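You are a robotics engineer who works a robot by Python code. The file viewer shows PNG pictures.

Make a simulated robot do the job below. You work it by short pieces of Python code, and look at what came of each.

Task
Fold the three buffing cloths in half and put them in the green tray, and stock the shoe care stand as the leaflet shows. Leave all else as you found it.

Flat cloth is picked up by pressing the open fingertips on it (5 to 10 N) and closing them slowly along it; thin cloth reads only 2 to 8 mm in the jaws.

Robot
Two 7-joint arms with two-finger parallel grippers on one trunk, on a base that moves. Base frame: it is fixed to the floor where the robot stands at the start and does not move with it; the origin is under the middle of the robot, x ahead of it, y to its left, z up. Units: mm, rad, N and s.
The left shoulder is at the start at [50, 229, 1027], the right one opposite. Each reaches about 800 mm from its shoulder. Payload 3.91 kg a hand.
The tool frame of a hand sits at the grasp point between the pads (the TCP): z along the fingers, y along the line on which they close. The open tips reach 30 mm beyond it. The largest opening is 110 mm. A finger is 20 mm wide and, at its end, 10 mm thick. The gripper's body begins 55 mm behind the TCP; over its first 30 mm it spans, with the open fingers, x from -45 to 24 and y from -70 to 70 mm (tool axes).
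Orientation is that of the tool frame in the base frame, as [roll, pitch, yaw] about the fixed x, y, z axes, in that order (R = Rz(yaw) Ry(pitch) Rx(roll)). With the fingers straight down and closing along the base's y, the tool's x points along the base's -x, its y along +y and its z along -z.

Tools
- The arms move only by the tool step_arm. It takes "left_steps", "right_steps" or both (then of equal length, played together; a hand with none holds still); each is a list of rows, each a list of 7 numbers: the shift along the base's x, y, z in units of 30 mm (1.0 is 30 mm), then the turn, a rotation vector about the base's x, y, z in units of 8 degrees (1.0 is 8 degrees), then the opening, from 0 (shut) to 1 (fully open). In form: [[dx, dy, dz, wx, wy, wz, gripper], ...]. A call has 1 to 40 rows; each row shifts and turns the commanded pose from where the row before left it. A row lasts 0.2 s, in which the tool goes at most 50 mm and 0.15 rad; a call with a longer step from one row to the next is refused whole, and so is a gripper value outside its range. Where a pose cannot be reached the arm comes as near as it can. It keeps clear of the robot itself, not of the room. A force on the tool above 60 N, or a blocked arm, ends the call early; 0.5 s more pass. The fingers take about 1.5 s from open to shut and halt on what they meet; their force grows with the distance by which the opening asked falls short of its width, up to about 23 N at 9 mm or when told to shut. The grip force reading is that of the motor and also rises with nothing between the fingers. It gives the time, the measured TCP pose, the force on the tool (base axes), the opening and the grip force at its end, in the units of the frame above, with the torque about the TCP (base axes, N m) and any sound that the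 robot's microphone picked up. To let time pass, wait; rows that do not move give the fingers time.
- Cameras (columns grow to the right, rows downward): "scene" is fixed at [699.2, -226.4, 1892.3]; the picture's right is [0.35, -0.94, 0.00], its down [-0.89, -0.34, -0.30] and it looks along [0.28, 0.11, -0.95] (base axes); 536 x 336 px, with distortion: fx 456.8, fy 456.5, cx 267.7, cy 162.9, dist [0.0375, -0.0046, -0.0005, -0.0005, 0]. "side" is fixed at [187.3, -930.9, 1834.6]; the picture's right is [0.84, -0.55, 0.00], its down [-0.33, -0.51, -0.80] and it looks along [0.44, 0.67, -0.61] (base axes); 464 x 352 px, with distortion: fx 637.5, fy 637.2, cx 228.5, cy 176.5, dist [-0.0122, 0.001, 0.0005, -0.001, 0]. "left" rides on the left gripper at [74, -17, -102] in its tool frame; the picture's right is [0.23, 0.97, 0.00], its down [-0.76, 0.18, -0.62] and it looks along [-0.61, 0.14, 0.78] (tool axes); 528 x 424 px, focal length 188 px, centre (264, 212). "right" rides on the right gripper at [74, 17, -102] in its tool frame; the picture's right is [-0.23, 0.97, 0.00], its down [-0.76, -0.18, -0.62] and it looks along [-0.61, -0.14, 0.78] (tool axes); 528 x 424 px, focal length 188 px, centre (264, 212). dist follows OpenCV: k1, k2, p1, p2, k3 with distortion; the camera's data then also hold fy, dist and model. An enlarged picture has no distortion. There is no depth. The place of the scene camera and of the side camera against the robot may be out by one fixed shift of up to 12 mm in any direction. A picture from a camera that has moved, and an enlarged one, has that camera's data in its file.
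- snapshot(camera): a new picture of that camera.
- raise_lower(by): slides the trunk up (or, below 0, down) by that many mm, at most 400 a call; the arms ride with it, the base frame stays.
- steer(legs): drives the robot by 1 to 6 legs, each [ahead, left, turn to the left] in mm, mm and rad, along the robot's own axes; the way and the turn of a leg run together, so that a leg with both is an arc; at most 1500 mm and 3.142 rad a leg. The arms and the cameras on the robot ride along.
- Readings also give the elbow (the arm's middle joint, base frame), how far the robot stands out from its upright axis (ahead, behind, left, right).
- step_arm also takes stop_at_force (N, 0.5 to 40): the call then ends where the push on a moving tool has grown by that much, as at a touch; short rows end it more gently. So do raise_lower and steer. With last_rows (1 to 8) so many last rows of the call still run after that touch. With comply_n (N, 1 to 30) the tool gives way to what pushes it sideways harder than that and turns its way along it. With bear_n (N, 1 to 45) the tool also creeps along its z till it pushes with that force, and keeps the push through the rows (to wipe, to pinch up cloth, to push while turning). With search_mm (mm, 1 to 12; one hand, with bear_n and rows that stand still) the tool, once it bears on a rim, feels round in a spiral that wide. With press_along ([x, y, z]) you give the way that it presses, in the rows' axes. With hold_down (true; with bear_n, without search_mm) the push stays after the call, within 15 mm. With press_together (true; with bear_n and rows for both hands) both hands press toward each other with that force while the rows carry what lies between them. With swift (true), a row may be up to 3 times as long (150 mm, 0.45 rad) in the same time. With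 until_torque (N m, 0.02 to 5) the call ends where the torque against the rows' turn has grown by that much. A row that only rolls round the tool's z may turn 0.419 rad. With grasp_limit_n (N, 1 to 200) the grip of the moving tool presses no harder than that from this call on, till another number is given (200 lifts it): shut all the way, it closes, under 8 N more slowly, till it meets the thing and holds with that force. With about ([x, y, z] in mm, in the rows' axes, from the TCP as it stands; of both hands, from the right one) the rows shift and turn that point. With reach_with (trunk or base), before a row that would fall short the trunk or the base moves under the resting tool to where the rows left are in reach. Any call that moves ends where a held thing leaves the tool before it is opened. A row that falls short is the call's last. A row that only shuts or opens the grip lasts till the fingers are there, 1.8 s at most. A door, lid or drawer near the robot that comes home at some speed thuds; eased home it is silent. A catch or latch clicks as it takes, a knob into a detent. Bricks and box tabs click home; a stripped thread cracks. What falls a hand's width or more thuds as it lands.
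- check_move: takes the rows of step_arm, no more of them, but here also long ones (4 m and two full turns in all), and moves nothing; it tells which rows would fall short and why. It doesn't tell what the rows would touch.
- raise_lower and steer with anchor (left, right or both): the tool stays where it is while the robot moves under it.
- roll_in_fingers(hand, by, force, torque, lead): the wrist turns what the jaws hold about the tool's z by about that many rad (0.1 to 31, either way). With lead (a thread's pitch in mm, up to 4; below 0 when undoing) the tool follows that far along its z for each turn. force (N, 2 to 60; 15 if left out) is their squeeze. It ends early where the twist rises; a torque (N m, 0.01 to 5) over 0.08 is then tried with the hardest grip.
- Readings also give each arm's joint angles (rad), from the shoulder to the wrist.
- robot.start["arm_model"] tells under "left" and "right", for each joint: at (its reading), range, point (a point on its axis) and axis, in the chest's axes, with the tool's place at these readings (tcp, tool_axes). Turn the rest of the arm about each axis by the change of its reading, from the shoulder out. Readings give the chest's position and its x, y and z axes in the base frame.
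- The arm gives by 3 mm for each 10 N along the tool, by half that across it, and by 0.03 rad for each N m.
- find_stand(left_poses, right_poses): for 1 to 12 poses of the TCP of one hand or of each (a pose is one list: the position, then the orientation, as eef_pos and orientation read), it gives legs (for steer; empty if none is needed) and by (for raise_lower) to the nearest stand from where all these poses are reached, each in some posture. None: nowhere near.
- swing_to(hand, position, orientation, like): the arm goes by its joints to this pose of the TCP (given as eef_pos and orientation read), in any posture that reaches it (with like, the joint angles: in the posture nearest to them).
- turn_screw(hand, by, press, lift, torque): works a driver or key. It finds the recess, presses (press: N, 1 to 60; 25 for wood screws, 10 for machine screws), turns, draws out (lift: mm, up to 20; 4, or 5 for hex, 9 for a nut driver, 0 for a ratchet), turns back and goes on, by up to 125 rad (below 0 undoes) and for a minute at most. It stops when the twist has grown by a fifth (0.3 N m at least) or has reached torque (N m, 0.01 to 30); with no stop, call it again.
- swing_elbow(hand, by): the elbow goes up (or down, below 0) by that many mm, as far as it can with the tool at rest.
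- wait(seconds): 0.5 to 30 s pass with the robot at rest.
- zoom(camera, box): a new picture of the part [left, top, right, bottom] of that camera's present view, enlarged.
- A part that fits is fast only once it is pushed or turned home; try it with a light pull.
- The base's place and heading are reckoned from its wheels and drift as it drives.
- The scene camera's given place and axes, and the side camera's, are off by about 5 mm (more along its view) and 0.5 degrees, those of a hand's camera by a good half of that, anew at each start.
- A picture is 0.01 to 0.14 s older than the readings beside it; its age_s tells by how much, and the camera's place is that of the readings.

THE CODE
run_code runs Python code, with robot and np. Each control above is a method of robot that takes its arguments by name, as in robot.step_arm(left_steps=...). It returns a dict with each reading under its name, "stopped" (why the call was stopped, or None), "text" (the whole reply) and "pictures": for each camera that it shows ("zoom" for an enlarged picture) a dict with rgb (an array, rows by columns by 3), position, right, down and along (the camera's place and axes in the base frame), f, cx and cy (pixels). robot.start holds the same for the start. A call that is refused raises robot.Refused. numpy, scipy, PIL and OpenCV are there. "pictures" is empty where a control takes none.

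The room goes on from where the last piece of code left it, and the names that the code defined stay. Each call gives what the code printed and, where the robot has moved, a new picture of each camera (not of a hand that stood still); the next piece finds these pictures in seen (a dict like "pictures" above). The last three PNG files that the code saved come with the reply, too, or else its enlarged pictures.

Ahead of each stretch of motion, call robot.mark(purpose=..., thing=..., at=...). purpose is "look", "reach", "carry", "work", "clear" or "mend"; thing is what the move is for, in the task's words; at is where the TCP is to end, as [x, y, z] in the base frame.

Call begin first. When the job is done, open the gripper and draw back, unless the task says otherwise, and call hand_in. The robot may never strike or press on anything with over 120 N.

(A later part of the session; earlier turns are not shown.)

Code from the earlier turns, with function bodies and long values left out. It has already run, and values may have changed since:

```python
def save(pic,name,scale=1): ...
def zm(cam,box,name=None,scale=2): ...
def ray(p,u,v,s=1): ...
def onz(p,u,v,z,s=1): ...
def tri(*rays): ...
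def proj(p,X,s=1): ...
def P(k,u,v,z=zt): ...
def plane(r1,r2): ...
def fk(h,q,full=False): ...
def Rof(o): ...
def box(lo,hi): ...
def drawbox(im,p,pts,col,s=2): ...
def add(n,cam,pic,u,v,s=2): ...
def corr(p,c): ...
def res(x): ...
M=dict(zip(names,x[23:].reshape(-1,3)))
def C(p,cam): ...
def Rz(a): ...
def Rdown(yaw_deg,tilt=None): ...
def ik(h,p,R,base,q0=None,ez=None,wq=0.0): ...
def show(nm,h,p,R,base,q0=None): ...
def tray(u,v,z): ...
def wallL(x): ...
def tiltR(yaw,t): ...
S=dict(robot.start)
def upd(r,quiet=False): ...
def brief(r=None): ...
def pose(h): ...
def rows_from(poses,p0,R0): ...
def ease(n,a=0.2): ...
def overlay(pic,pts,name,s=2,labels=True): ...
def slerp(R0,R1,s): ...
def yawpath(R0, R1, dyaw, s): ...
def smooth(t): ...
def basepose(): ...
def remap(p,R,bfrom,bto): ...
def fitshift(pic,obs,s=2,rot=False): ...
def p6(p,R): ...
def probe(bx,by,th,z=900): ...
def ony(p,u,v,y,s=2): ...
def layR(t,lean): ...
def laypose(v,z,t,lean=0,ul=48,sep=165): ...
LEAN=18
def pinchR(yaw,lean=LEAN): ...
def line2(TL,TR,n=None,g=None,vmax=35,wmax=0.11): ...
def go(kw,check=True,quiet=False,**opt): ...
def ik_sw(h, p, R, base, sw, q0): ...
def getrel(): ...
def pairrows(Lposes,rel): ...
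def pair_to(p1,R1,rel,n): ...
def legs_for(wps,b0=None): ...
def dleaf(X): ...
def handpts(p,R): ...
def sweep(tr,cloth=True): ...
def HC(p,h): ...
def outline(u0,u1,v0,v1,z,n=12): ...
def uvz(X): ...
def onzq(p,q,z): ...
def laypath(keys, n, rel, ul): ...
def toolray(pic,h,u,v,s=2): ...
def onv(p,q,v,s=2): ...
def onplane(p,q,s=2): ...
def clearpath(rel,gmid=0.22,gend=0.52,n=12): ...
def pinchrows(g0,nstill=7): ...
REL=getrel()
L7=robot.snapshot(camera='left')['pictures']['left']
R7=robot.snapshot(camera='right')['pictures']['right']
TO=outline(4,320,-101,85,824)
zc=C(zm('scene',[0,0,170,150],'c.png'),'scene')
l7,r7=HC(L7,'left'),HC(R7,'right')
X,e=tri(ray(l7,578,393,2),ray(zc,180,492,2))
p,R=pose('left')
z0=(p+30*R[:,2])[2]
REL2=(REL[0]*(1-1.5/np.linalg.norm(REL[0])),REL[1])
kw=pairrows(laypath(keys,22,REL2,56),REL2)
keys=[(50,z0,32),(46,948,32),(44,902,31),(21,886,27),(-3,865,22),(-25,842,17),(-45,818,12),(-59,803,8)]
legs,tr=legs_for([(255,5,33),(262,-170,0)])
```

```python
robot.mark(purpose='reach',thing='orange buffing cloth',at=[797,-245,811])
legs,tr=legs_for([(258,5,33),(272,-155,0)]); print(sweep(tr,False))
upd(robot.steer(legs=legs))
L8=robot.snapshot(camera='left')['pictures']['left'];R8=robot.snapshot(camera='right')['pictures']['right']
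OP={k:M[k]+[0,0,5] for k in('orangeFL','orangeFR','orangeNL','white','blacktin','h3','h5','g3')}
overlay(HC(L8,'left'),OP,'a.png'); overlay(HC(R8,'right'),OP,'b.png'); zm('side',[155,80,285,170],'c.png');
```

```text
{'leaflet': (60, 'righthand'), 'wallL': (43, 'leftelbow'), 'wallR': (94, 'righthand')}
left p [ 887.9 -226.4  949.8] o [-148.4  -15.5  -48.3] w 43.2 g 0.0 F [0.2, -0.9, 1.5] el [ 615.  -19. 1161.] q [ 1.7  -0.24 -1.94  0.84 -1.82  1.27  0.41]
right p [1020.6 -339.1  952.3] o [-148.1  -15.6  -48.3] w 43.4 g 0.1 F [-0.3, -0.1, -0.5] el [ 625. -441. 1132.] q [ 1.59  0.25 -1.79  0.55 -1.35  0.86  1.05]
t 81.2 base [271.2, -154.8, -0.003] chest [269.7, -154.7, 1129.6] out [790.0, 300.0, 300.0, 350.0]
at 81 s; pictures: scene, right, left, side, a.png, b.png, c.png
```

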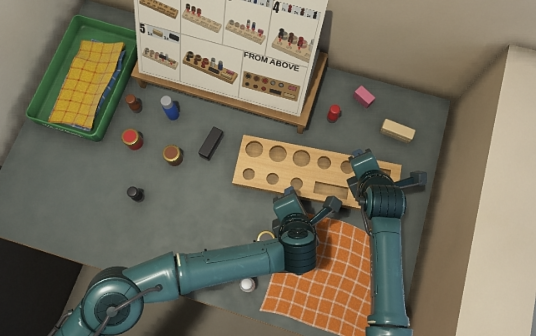

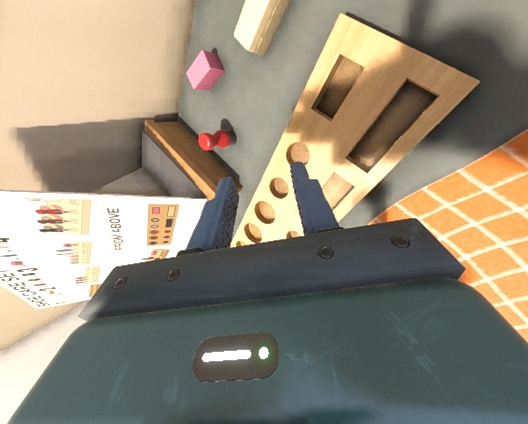

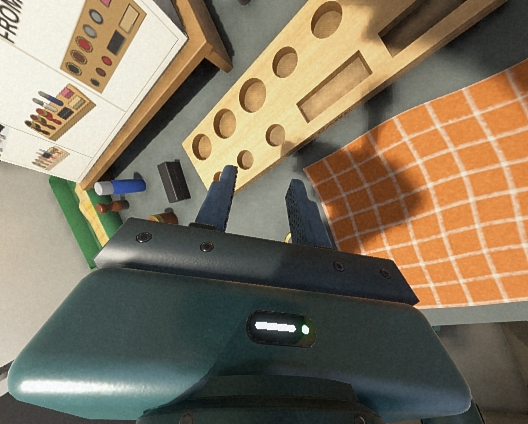

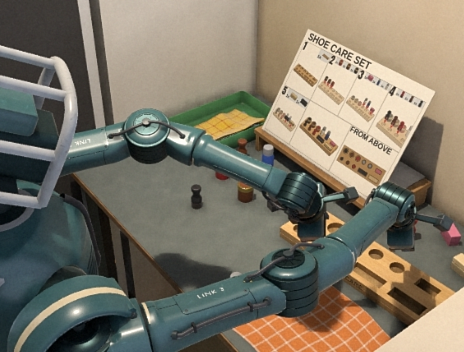

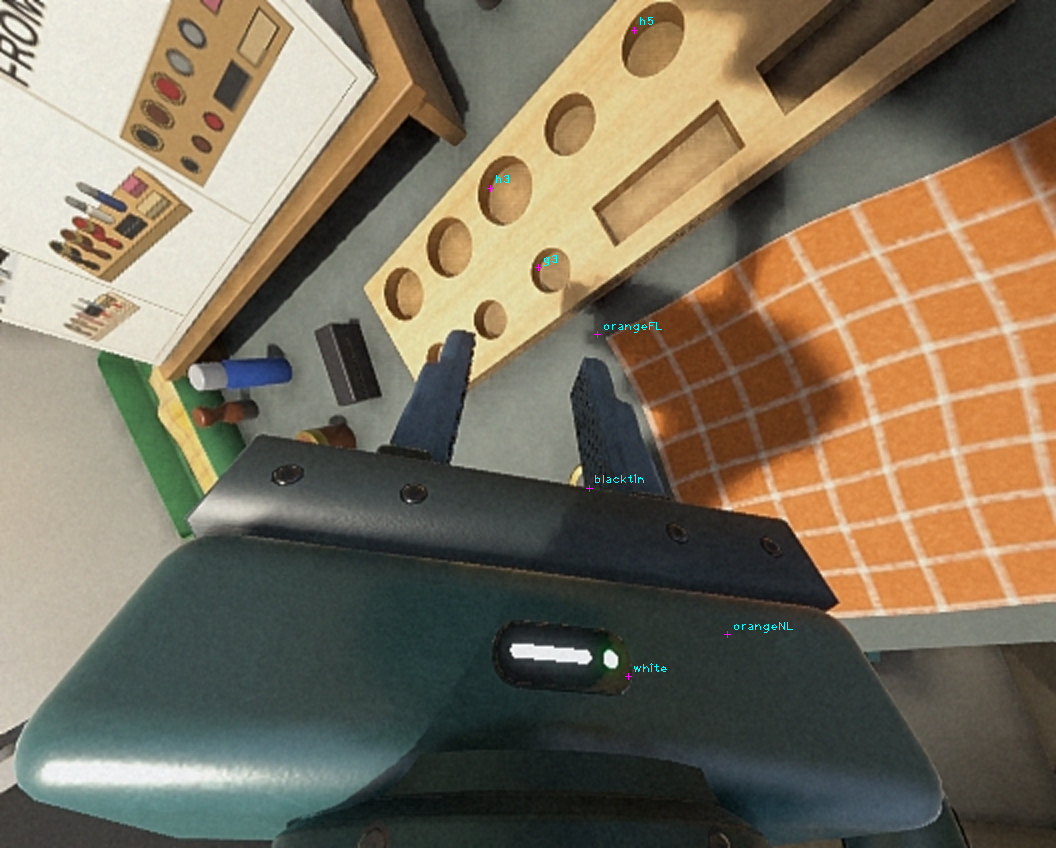

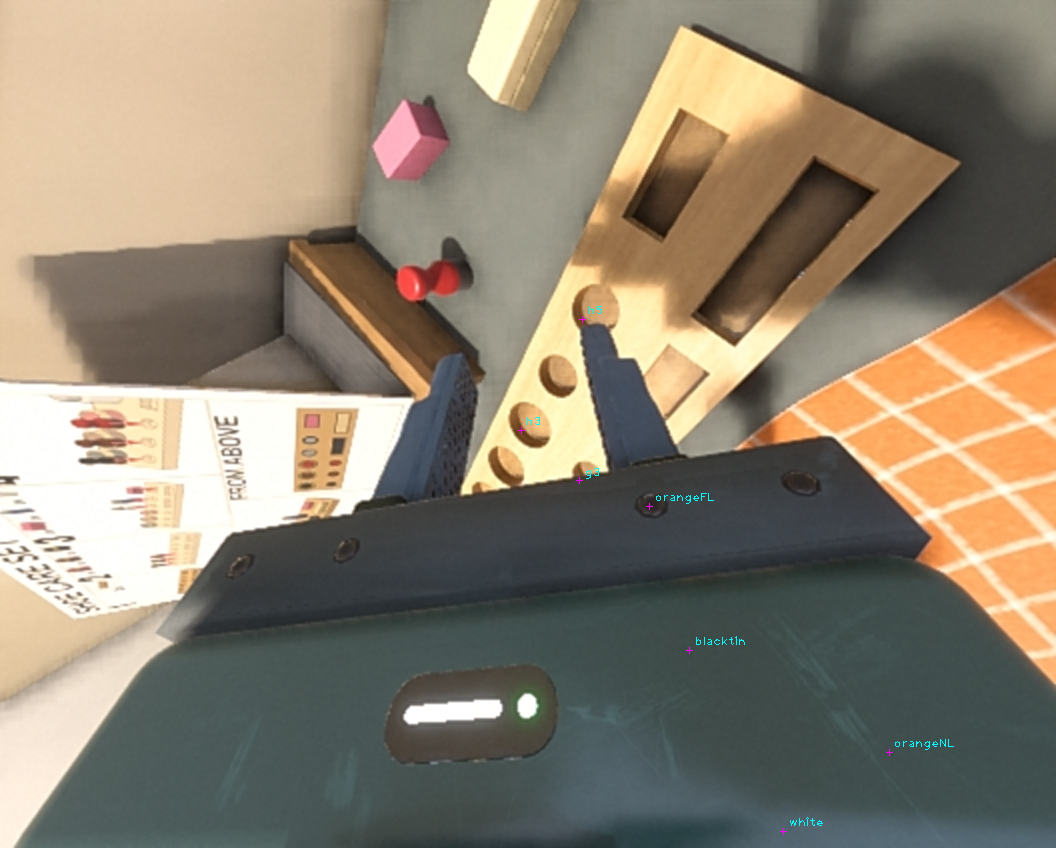

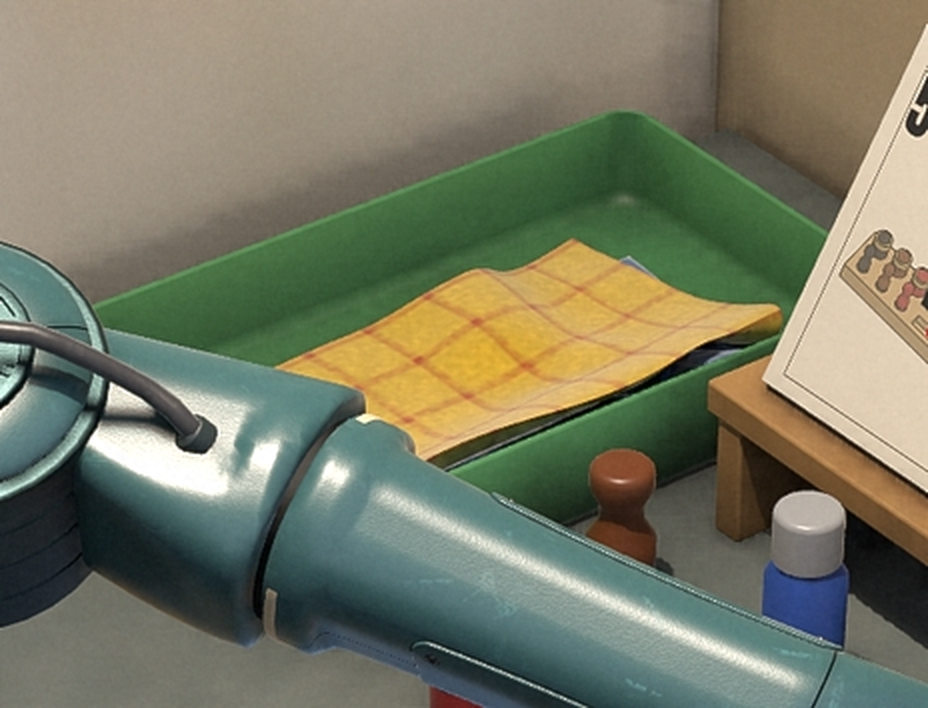

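```python
l8=HC(L8,'left')
print([onz(l8,*q,779,2).round(1)[:2] for q in[(607,336),(900,612),(1010,607)]],M['orangeFL'])
upd(robot.swing_elbow(hand='right',by=45),quiet=True); print(S['right_elbow'],S['right_joint angles'])
Rp_=pinchR(92); G0=0.40
tipL=np.array([795,-256,850.]);tipR=np.array([799,-431,852.])
go(line2((tipL-30*Rp_[:,2],Rp_,G0),(tipR-30*Rp_[:,2],Rp_,G0),n=12))
```

```text
[array([ 916. , -221.5]), array([ 679.2, -327.3]), array([ 678.2, -375.8])] [ 920.56 -214.86  772.88]
[625.9, -425.2, 1162.2] [1.723, 0.176, -2.346, 0.552, -0.761, 0.733, 0.951]
left p [ 794.7 -246.2  877.9] o [-180.   -17.7  -87.8] w 43.2 g 0.1 F [0.7, -0.1, 0.9] el [ 629.   60. 1103.] q [ 1.49  0.02 -1.7   1.07 -1.43  1.15 -0.52]
right p [ 799.1 -422.2  880.4] o [179.8 -17.9 -87.8] w 43.4 g 0.0 F [-0.3, 0.4, -0.3] el [ 586. -531. 1193.] q [ 1.85  0.54 -2.25  1.45 -1.48  1.31  2.36]
t 85.9 base [271.2, -155.2, -0.005] chest [269.7, -155.4, 1130.0] out [590.0, 300.0, 300.0, 450.0]
  >> ["left joints allow a turn about the tool's z of: [2.443, -3.491]", "right joints allow a turn about the tool's z of: [0.698, -5.236]"]
at 86 s; pictures: scene, right, left, side
```

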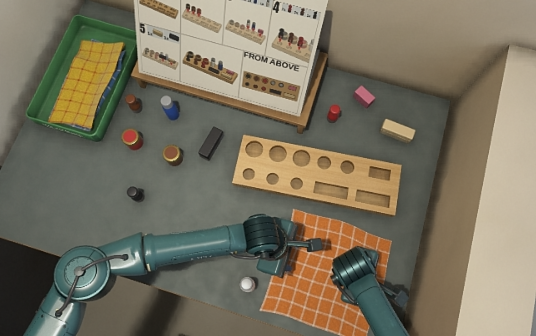

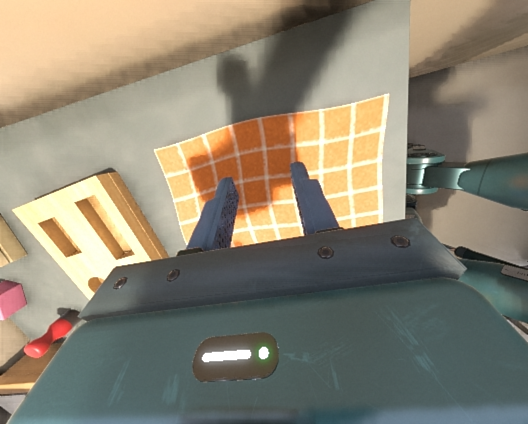

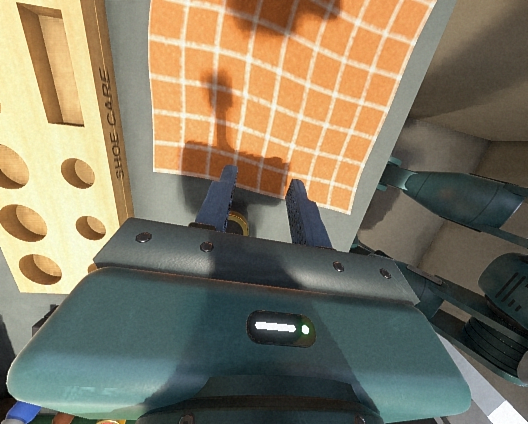

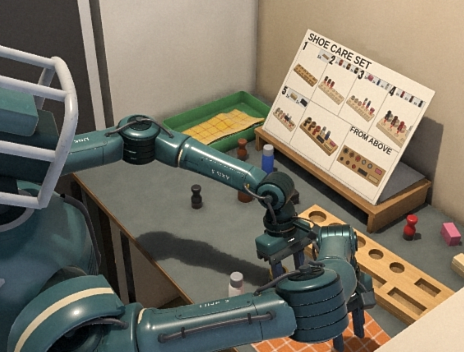

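```python
L9=seen['left'];R9=seen['right']; l9,r9=HC(L9,'left'),HC(R9,'right')
overlay(l9,{'l':[795,-256,779]},'a.png'); overlay(r9,{'r':[799,-431,781]},'b.png')
print('L',[onz(l9,*q,779,2).round(1)[:2] for q in[(307,342),(699,428)]]); print('R',[onz(r9,*q,781,2).round(1)[:2] for q in[(308,299),(778,189)]])
```

```text
L [array([ 910.5, -225.6]), array([ 667.7, -229.1])]
R [array([ 923.2, -475.1]), array([ 675.1, -480.7])]
at 86 s; pictures: a.png, b.png
```

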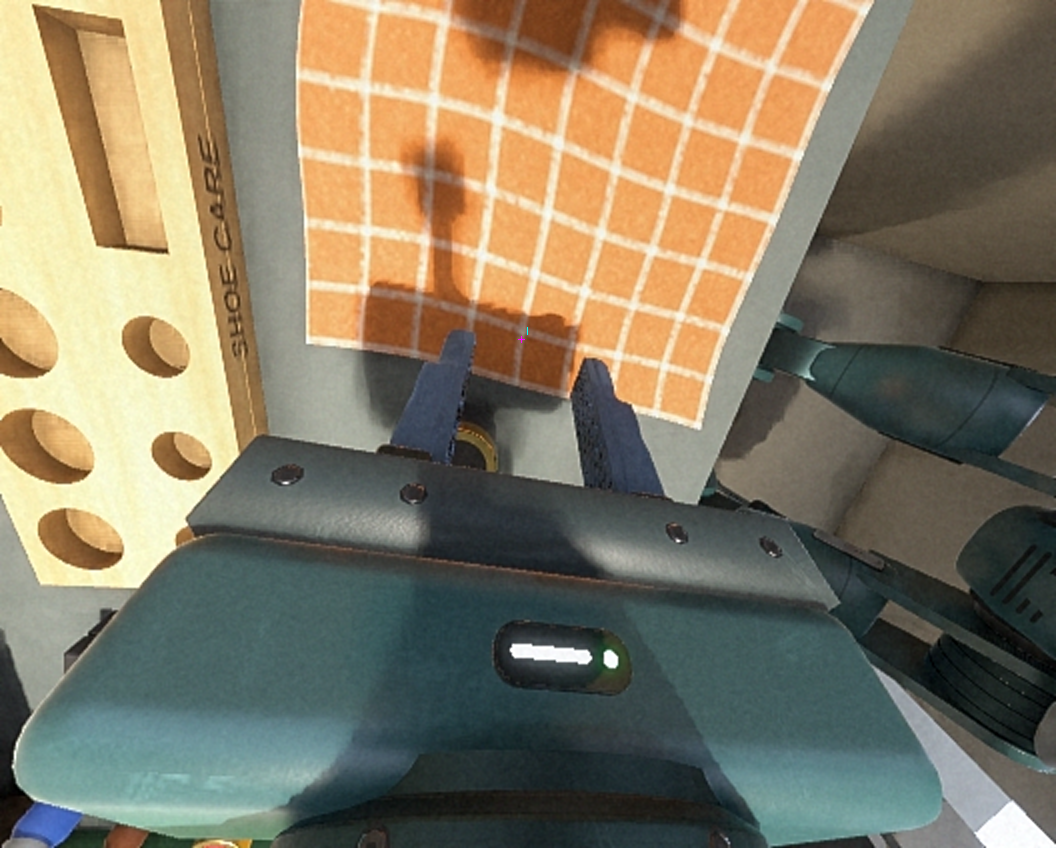

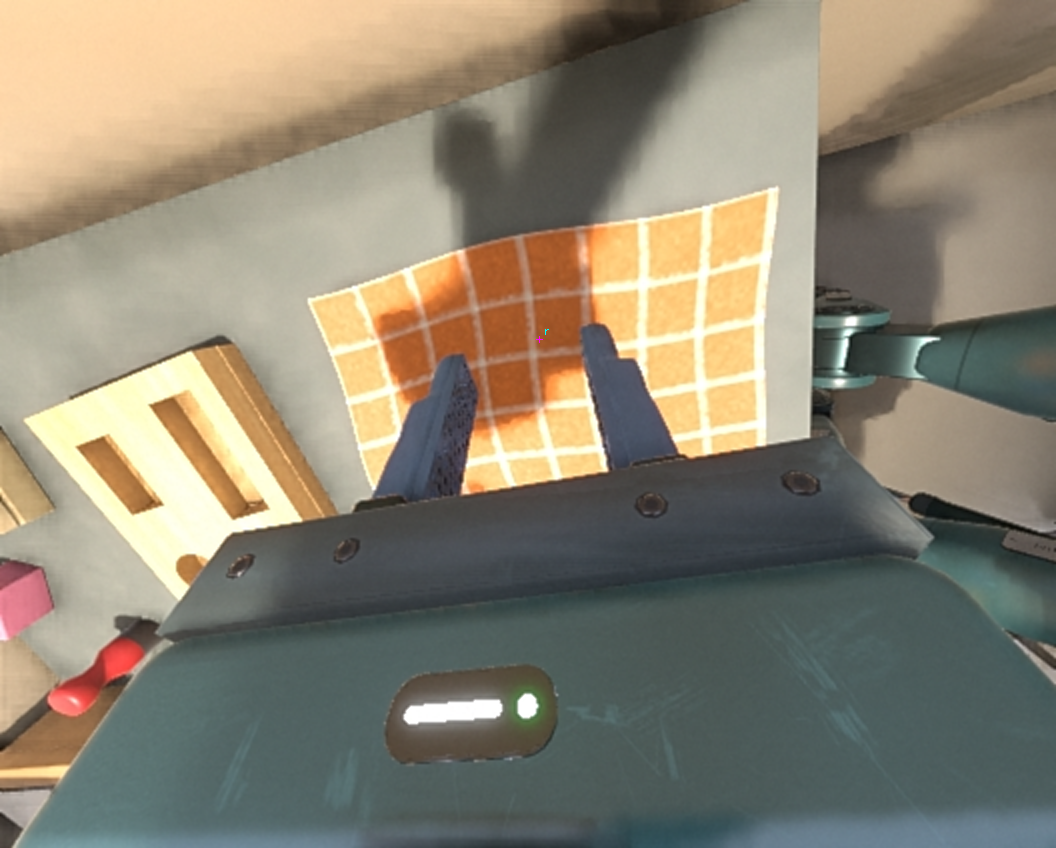

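```python
xr=onz(r9,531,330,781,2); print(xr, onz(l9,527,335,779,2))
tipL=np.array([794.5,-260,788.]);tipR=np.array([xr[0]-1,-435,791.])
Rp_=pinchR(92.8)
r=go(line2((tipL-30*Rp_[:,2],Rp_,G0),(tipR-30*Rp_[:,2],Rp_,G0),n=5))
if r is not None and not r['stopped']:
    robot.mark(purpose='work',thing='orange buffing cloth',at=[794,-251,810])
    rw=pinchrows(G0)
    r=go(dict(left_steps=rw,right_steps=rw),check=False,bear_n=7,press_along=[0,0,-1])
    zm('left',[150,60,390,270],'a.png');zm('right',[150,60,390,270],'b.png');
```

```text
[ 802.33 -436.67  781.  ] [ 792.17 -259.34  779.  ]
left p [ 794.1 -250.7  816.5] o [-179.9  -18.2  -87.5] w 43.2 g 0.1 F [0.8, 0.1, 1.0] el [ 623.   47. 1069.] q [ 1.38 -0.02 -1.74  0.98 -1.47  1.06 -0.56]
right p [ 801.  -424.9  819.5] o [-179.8  -17.8  -87.5] w 43.4 g 0.0 F [-0.3, 0.6, 0.0] el [ 594. -529. 1150.] q [ 1.69  0.54 -2.2   1.38 -1.59  1.25  2.38]
t 87.4 base [271.2, -155.2, -0.005] chest [269.6, -155.4, 1129.7] out [590.0, 300.0, 300.0, 450.0]
  >> ["left joints allow a turn about the tool's z of: [2.443, -3.491]", "right joints allow a turn about the tool's z of: [0.524, -5.236]"]
left p [ 793.5 -251.3  809.8] o [-179.6  -18.7  -87.5] w 2.2 g 22.7 F [1.6, -0.8, 7.4] el [ 622.   47. 1064.] q [ 1.37 -0.02 -1.74  0.98 -1.48  1.04 -0.56]
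right p [ 801.2 -424.2  813.7] o [-179.7  -18.2  -87.5] w 5.0 g 1.7 F [-1.4, -0.5, 7.0] el [ 595. -526. 1145.] q [ 1.67  0.53 -2.2   1.36 -1.6   1.24  2.38]
t 96.3 base [271.2, -155.2, -0.005] chest [268.8, -155.2, 1129.8] out [590.0, 300.0, 300.0, 440.0]
  >> ["left joints allow a turn about the tool's z of: [2.443, -3.665]", "right joints allow a turn about the tool's z of: [0.524, -5.236]"]
at 96 s; pictures: scene, right, left, side, a.png, b.png
```

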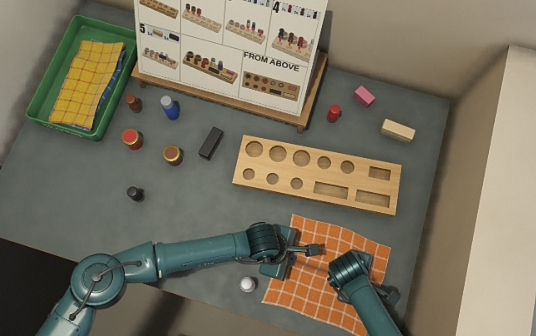

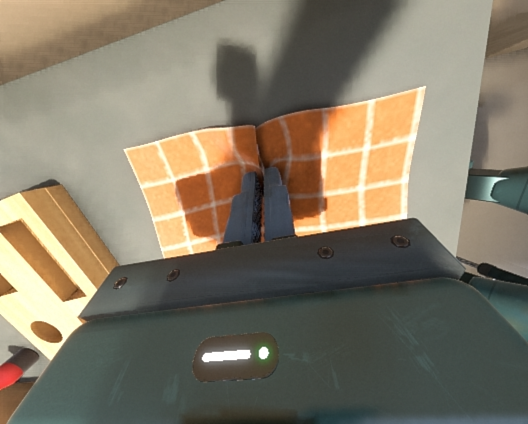

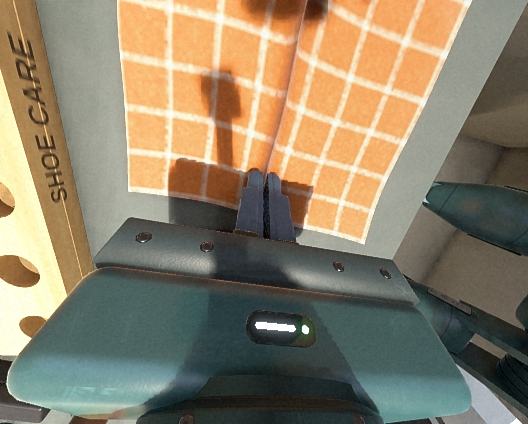

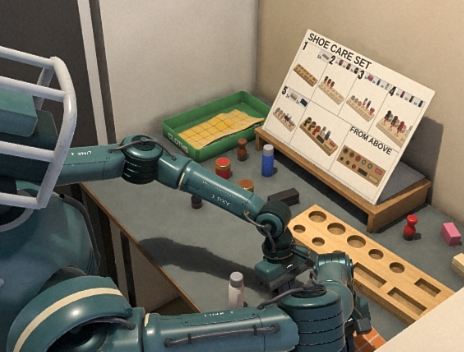

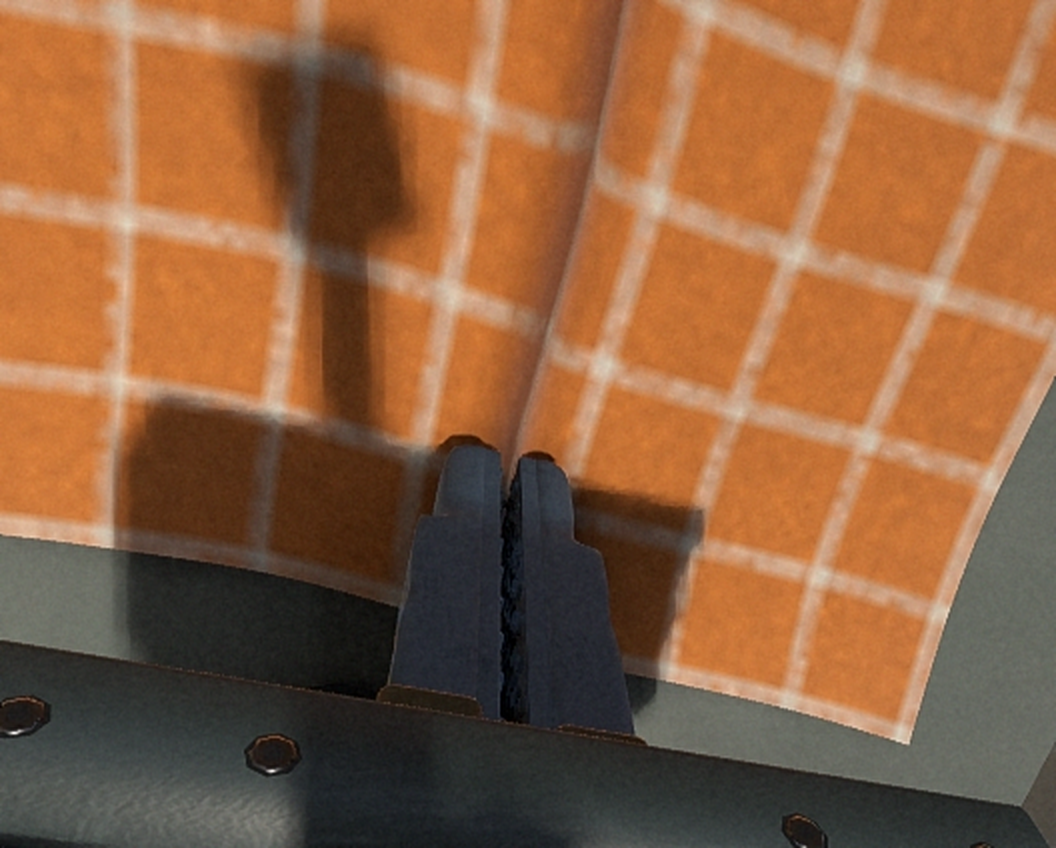

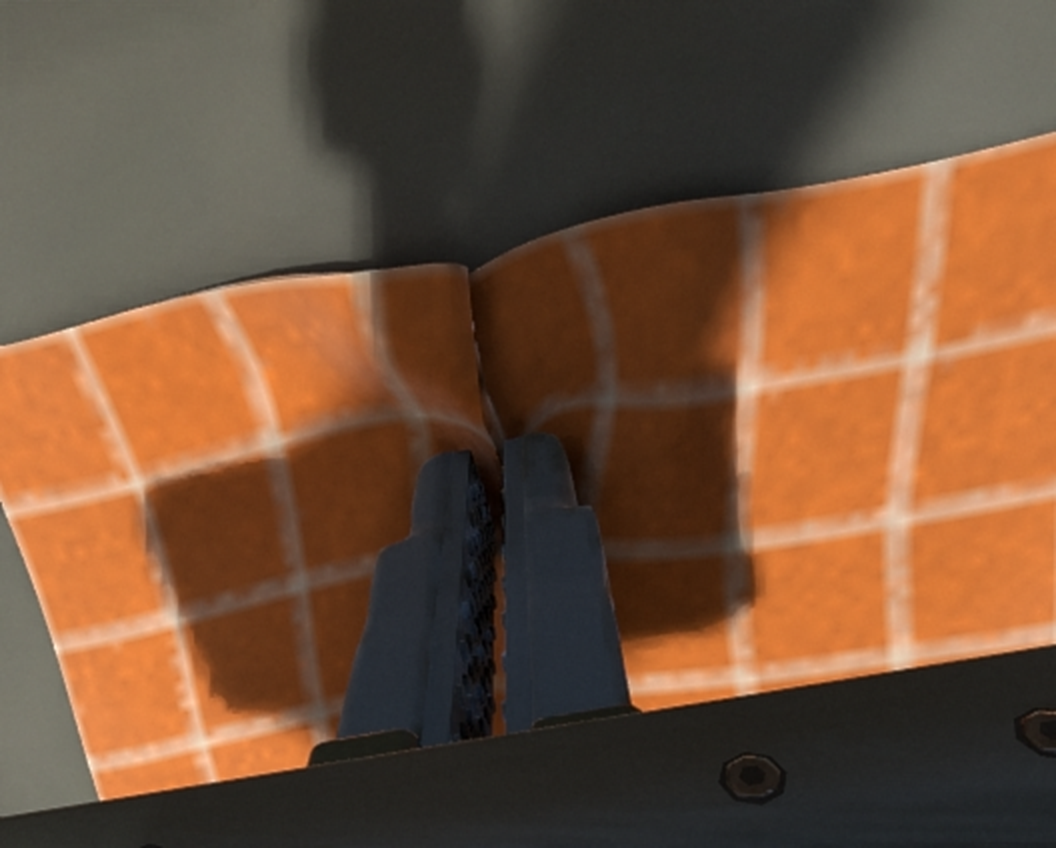

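```python
rw=[[0,0,0,0,0,0,0],[0,0,0.1,0,0,0,0],[0,0,0.2,0,0,0,0],[0,0,0.3,0,0,0,0],[0,0,0.4,0,0,0,0]]
robot.mark(purpose='work',thing='orange buffing cloth',at=[794,-251,930])
r=go(dict(left_steps=rw,right_steps=rw),check=False)
zm('left',[150,50,390,270],'a.png');zm('right',[150,50,390,270],'b.png');
```

```text
left p [ 794.2 -250.9  836.3] o [-179.9  -18.4  -87.4] w 2.2 g 22.1 F [0.7, -0.7, 0.8] el [ 626.   52. 1079.] q [ 1.42 -0.   -1.72  1.02 -1.46  1.08 -0.54]
right p [ 800.6 -424.8  840.5] o [-179.8  -18.1  -87.4] w 1.9 g 22.9 F [-0.3, 1.2, -0.1] el [ 590. -534. 1160.] q [ 1.73  0.55 -2.19  1.41 -1.58  1.29  2.38]
t 97.8 base [271.2, -155.2, -0.005] chest [269.7, -155.5, 1129.8] out [590.0, 300.0, 300.0, 450.0]
  >> ["left joints allow a turn about the tool's z of: [2.443, -3.491]", "right joints allow a turn about the tool's z of: [0.524, -5.236]"]
at 98 s; pictures: scene, right, left, side, a.png, b.png
```

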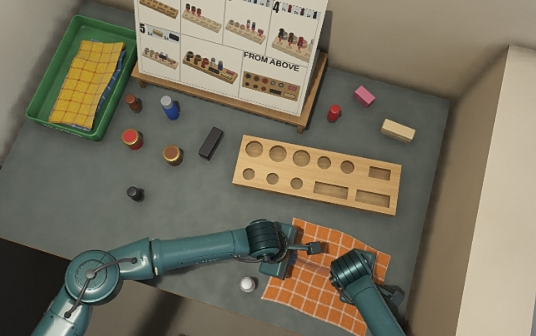

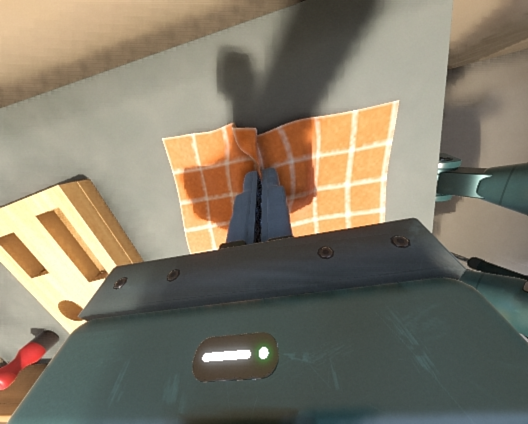

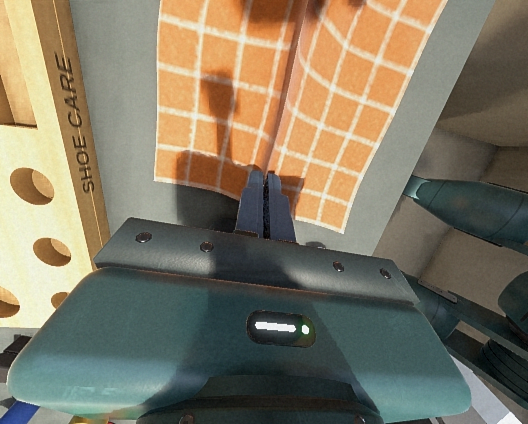

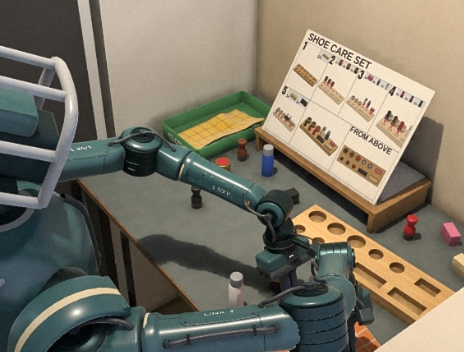

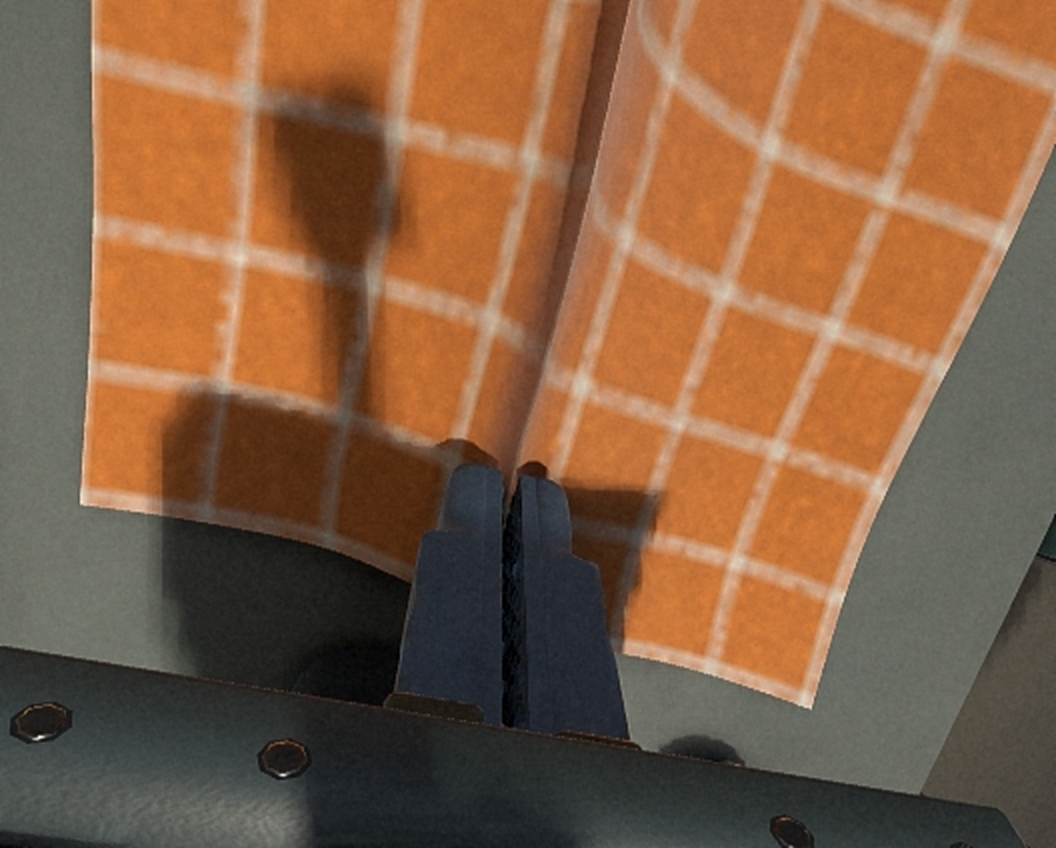

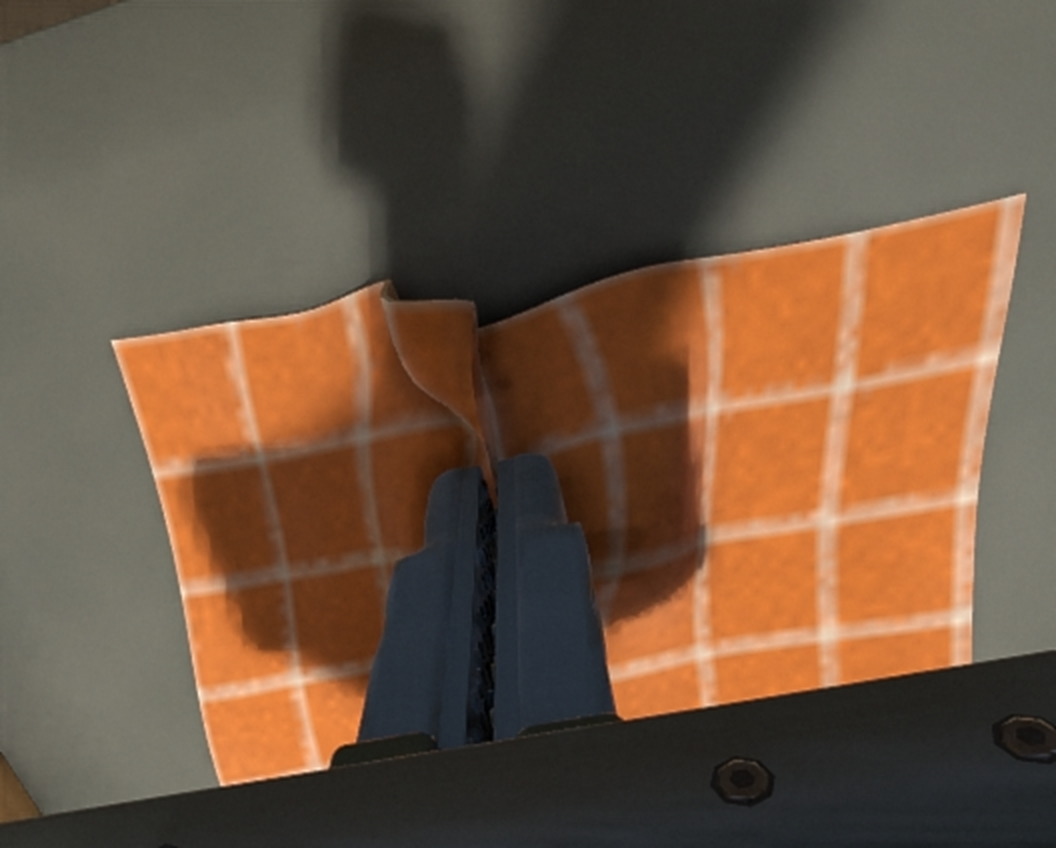

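```python
REL=getrel(); REL=(REL[0]*(1-1.0/np.linalg.norm(REL[0])),REL[1]); print(REL[0])
TS=np.array([436,64,np.radians(43)]); b=basepose()
a,c=laypose(54,1005,32,LEAN,ul=54); a=remap(*a,TS,b); print(a[0])
p0,R0_=pose('left'); h_=REL[0]/2; c0=p0+R0_@h_; c1=a[0]+a[1]@h_; Lp=[]
for s_ in ease(26,0.15):
    w=smooth((s_-0.3)/0.7); wz=1-(1-min(1,s_/0.75))**2; R=slerp(R0_,a[1],w); cc=c0+(c1-c0)*np.array([w,w,wz]); Lp.append((cc-R@h_,R,0.))
robot.mark(purpose='work',thing='orange buffing cloth',at=[float(x) for x in a[0]])
r=go(pairrows(Lp,REL))
if r is not None:
    legs,tr=legs_for([(250,5,33),(436,64,42.7)]); print(legs,sweep(tr))
    zm('side',[270,170,464,340],'c.png'); zm('right',[150,50,390,270],'b.png')
```

```text
[165.49   1.64  50.62]
[ 894.61 -228.26 1029.2 ]
left p [ 894.7 -227.7 1029.4] o [-146.7  -15.1  -49. ] w 2.2 g 22.8 F [0.7, -1.6, 1.5] el [ 606.  -27. 1198.] q [ 1.83 -0.27 -1.89  0.77 -1.74  1.36  0.29]
right p [1027.  -339.8 1029.7] o [-146.7  -14.9  -49.2] w 1.9 g 22.7 F [-1.0, 0.7, -0.6] el [ 625. -426. 1163.] q [ 1.69  0.2  -1.7   0.43 -1.35  1.    0.99]
t 103.2 base [271.2, -155.2, -0.005] chest [269.7, -155.2, 1129.5] out [790.0, 300.0, 300.0, 330.0]
  >> ["left joints allow a turn about the tool's z of: [3.316, -2.793]", "right joints allow a turn about the tool's z of: [1.92, -4.014]"]
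[[26.870727753077745, 161.44970916678633, 0.5773586522434632], [183.29028907711466, -67.62207914852878, 0.16929693744344998]] {'leaflet': (18, 'cloth'), 'wallL': (47, 'lefthand'), 'wallR': (129, 'righthand')}
at 104 s; pictures: scene, right, left, side, c.png, b.png
```

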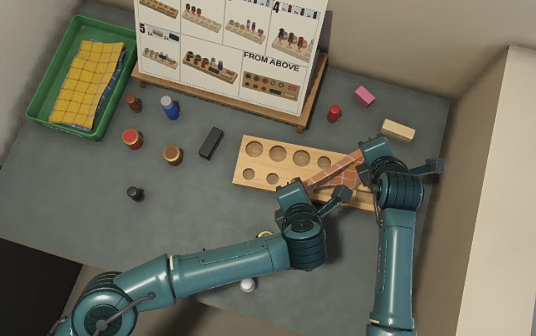

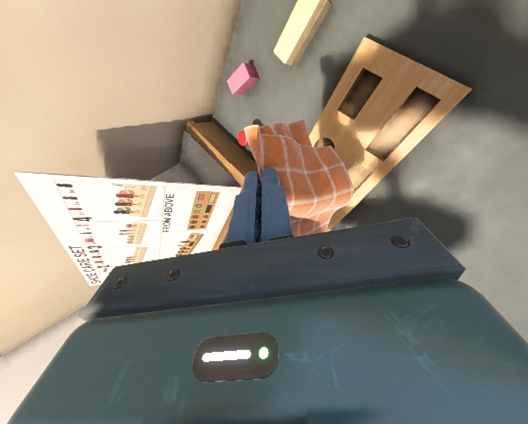

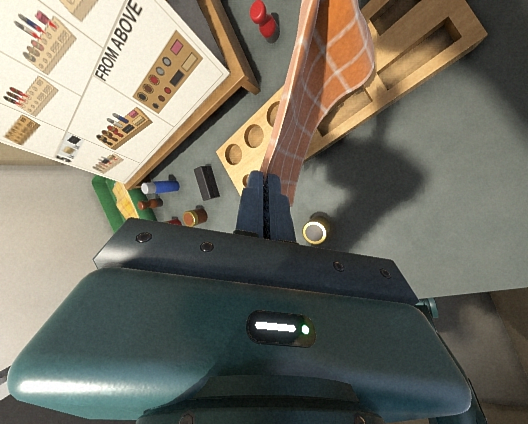

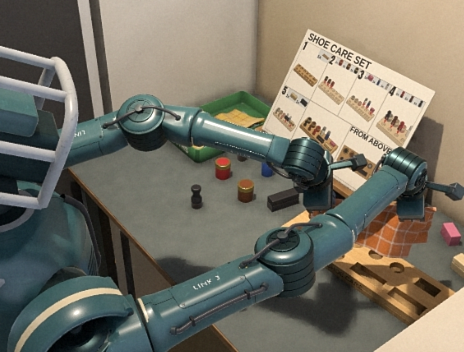

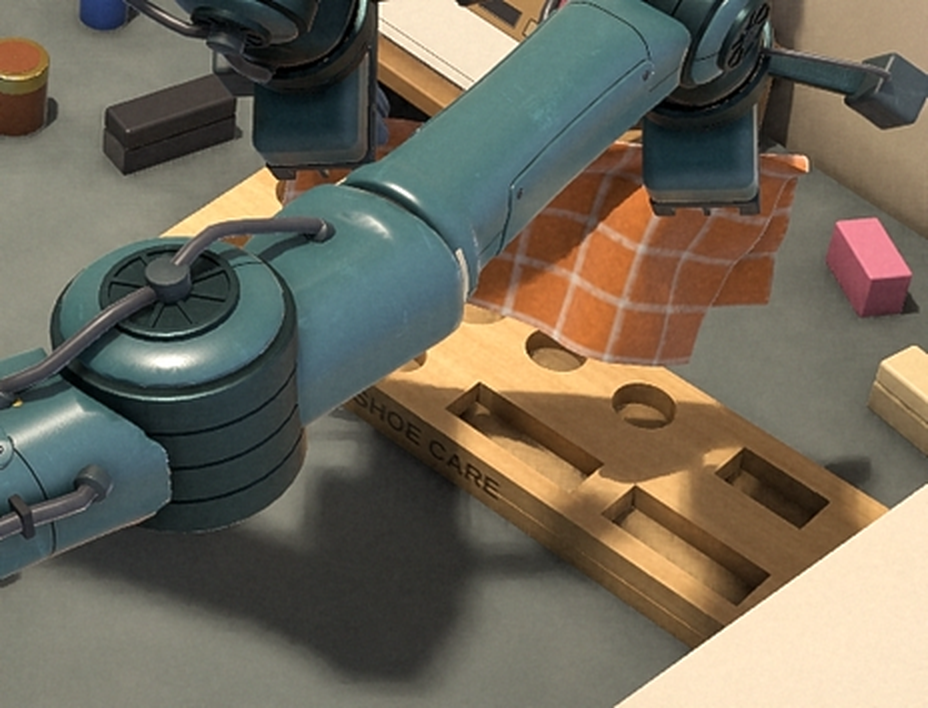

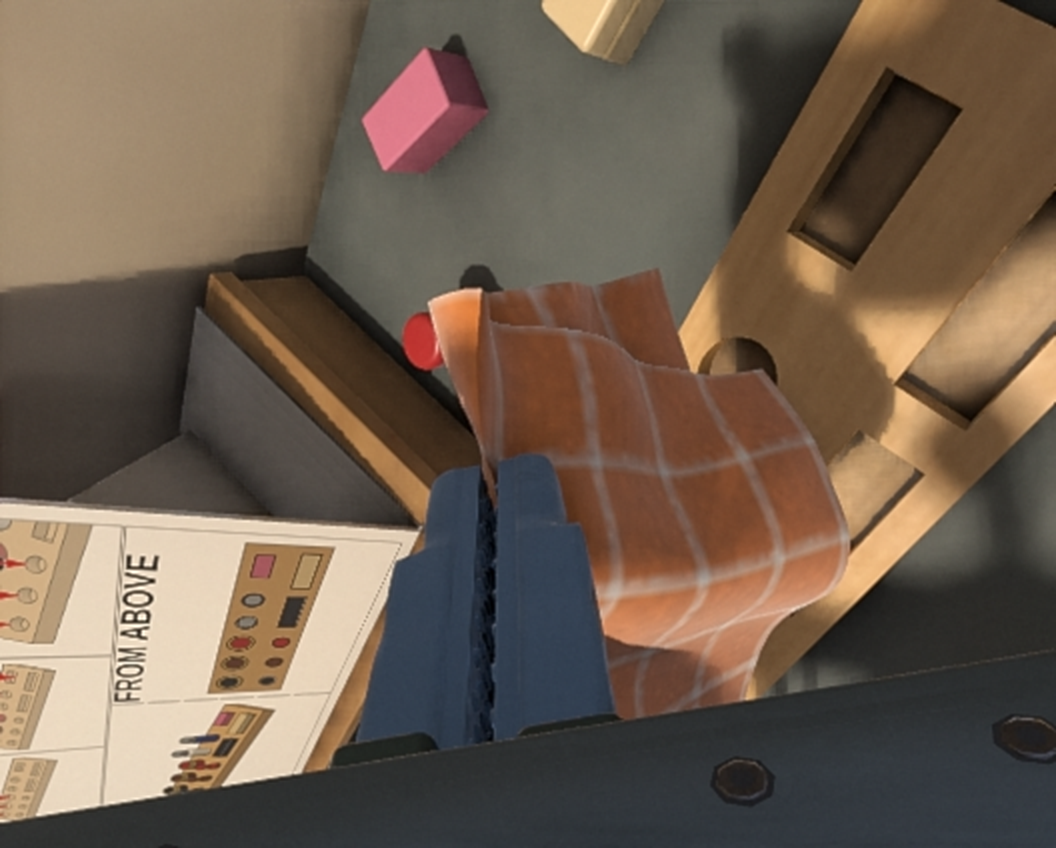

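```python
robot.mark(purpose='carry',thing='orange buffing cloth',at=[950,340,835])
legs,tr=legs_for([(238,5,33),(438,66,42.9)]); print(sweep(tr))
upd(robot.steer(legs=legs))
L10=robot.snapshot(camera='left')['pictures']['left'];R10=robot.snapshot(camera='right')['pictures']['right']
overlay(HC(L10,'left'),TO,'a.png',labels=False); overlay(HC(R10,'right'),TO,'b.png',labels=False); zc=C(zm('scene',[0,0,170,150],'c.png'),'scene')
for h in('left','right'): p,R=pose(h); print(h,'tip',uvz(p+30*R[:,2]))
```

```text
{'leaflet': (23, 'cloth'), 'wallL': (44, 'lefthand'), 'wallR': (129, 'righthand')}
left p [ 946.   433.3 1029. ] o [-146.7  -15.1   -6.7] w 2.2 g 23.3 F [2.1, -0.4, 1.5] el [ 597.  387. 1198.] q [ 1.83 -0.27 -1.89  0.77 -1.74  1.35  0.29]
right p [1119.7  439.5 1030.3] o [-146.7  -14.8   -6.4] w 1.9 g 22.7 F [-1.4, 0.0, -0.7] el [ 880.  106. 1163.] q [ 1.69  0.2  -1.7   0.42 -1.34  1.01  0.97]
t 107.5 base [433.8, 62.9, 0.736] chest [435.7, 65.7, 1129.5] out [790.0, 300.0, 300.0, 330.0]
left tip [  57.7   49.3 1004.8]
right tip [ 231.2   44.3 1006.1]
at 110 s; pictures: scene, right, left, side, a.png, b.png, c.png
```

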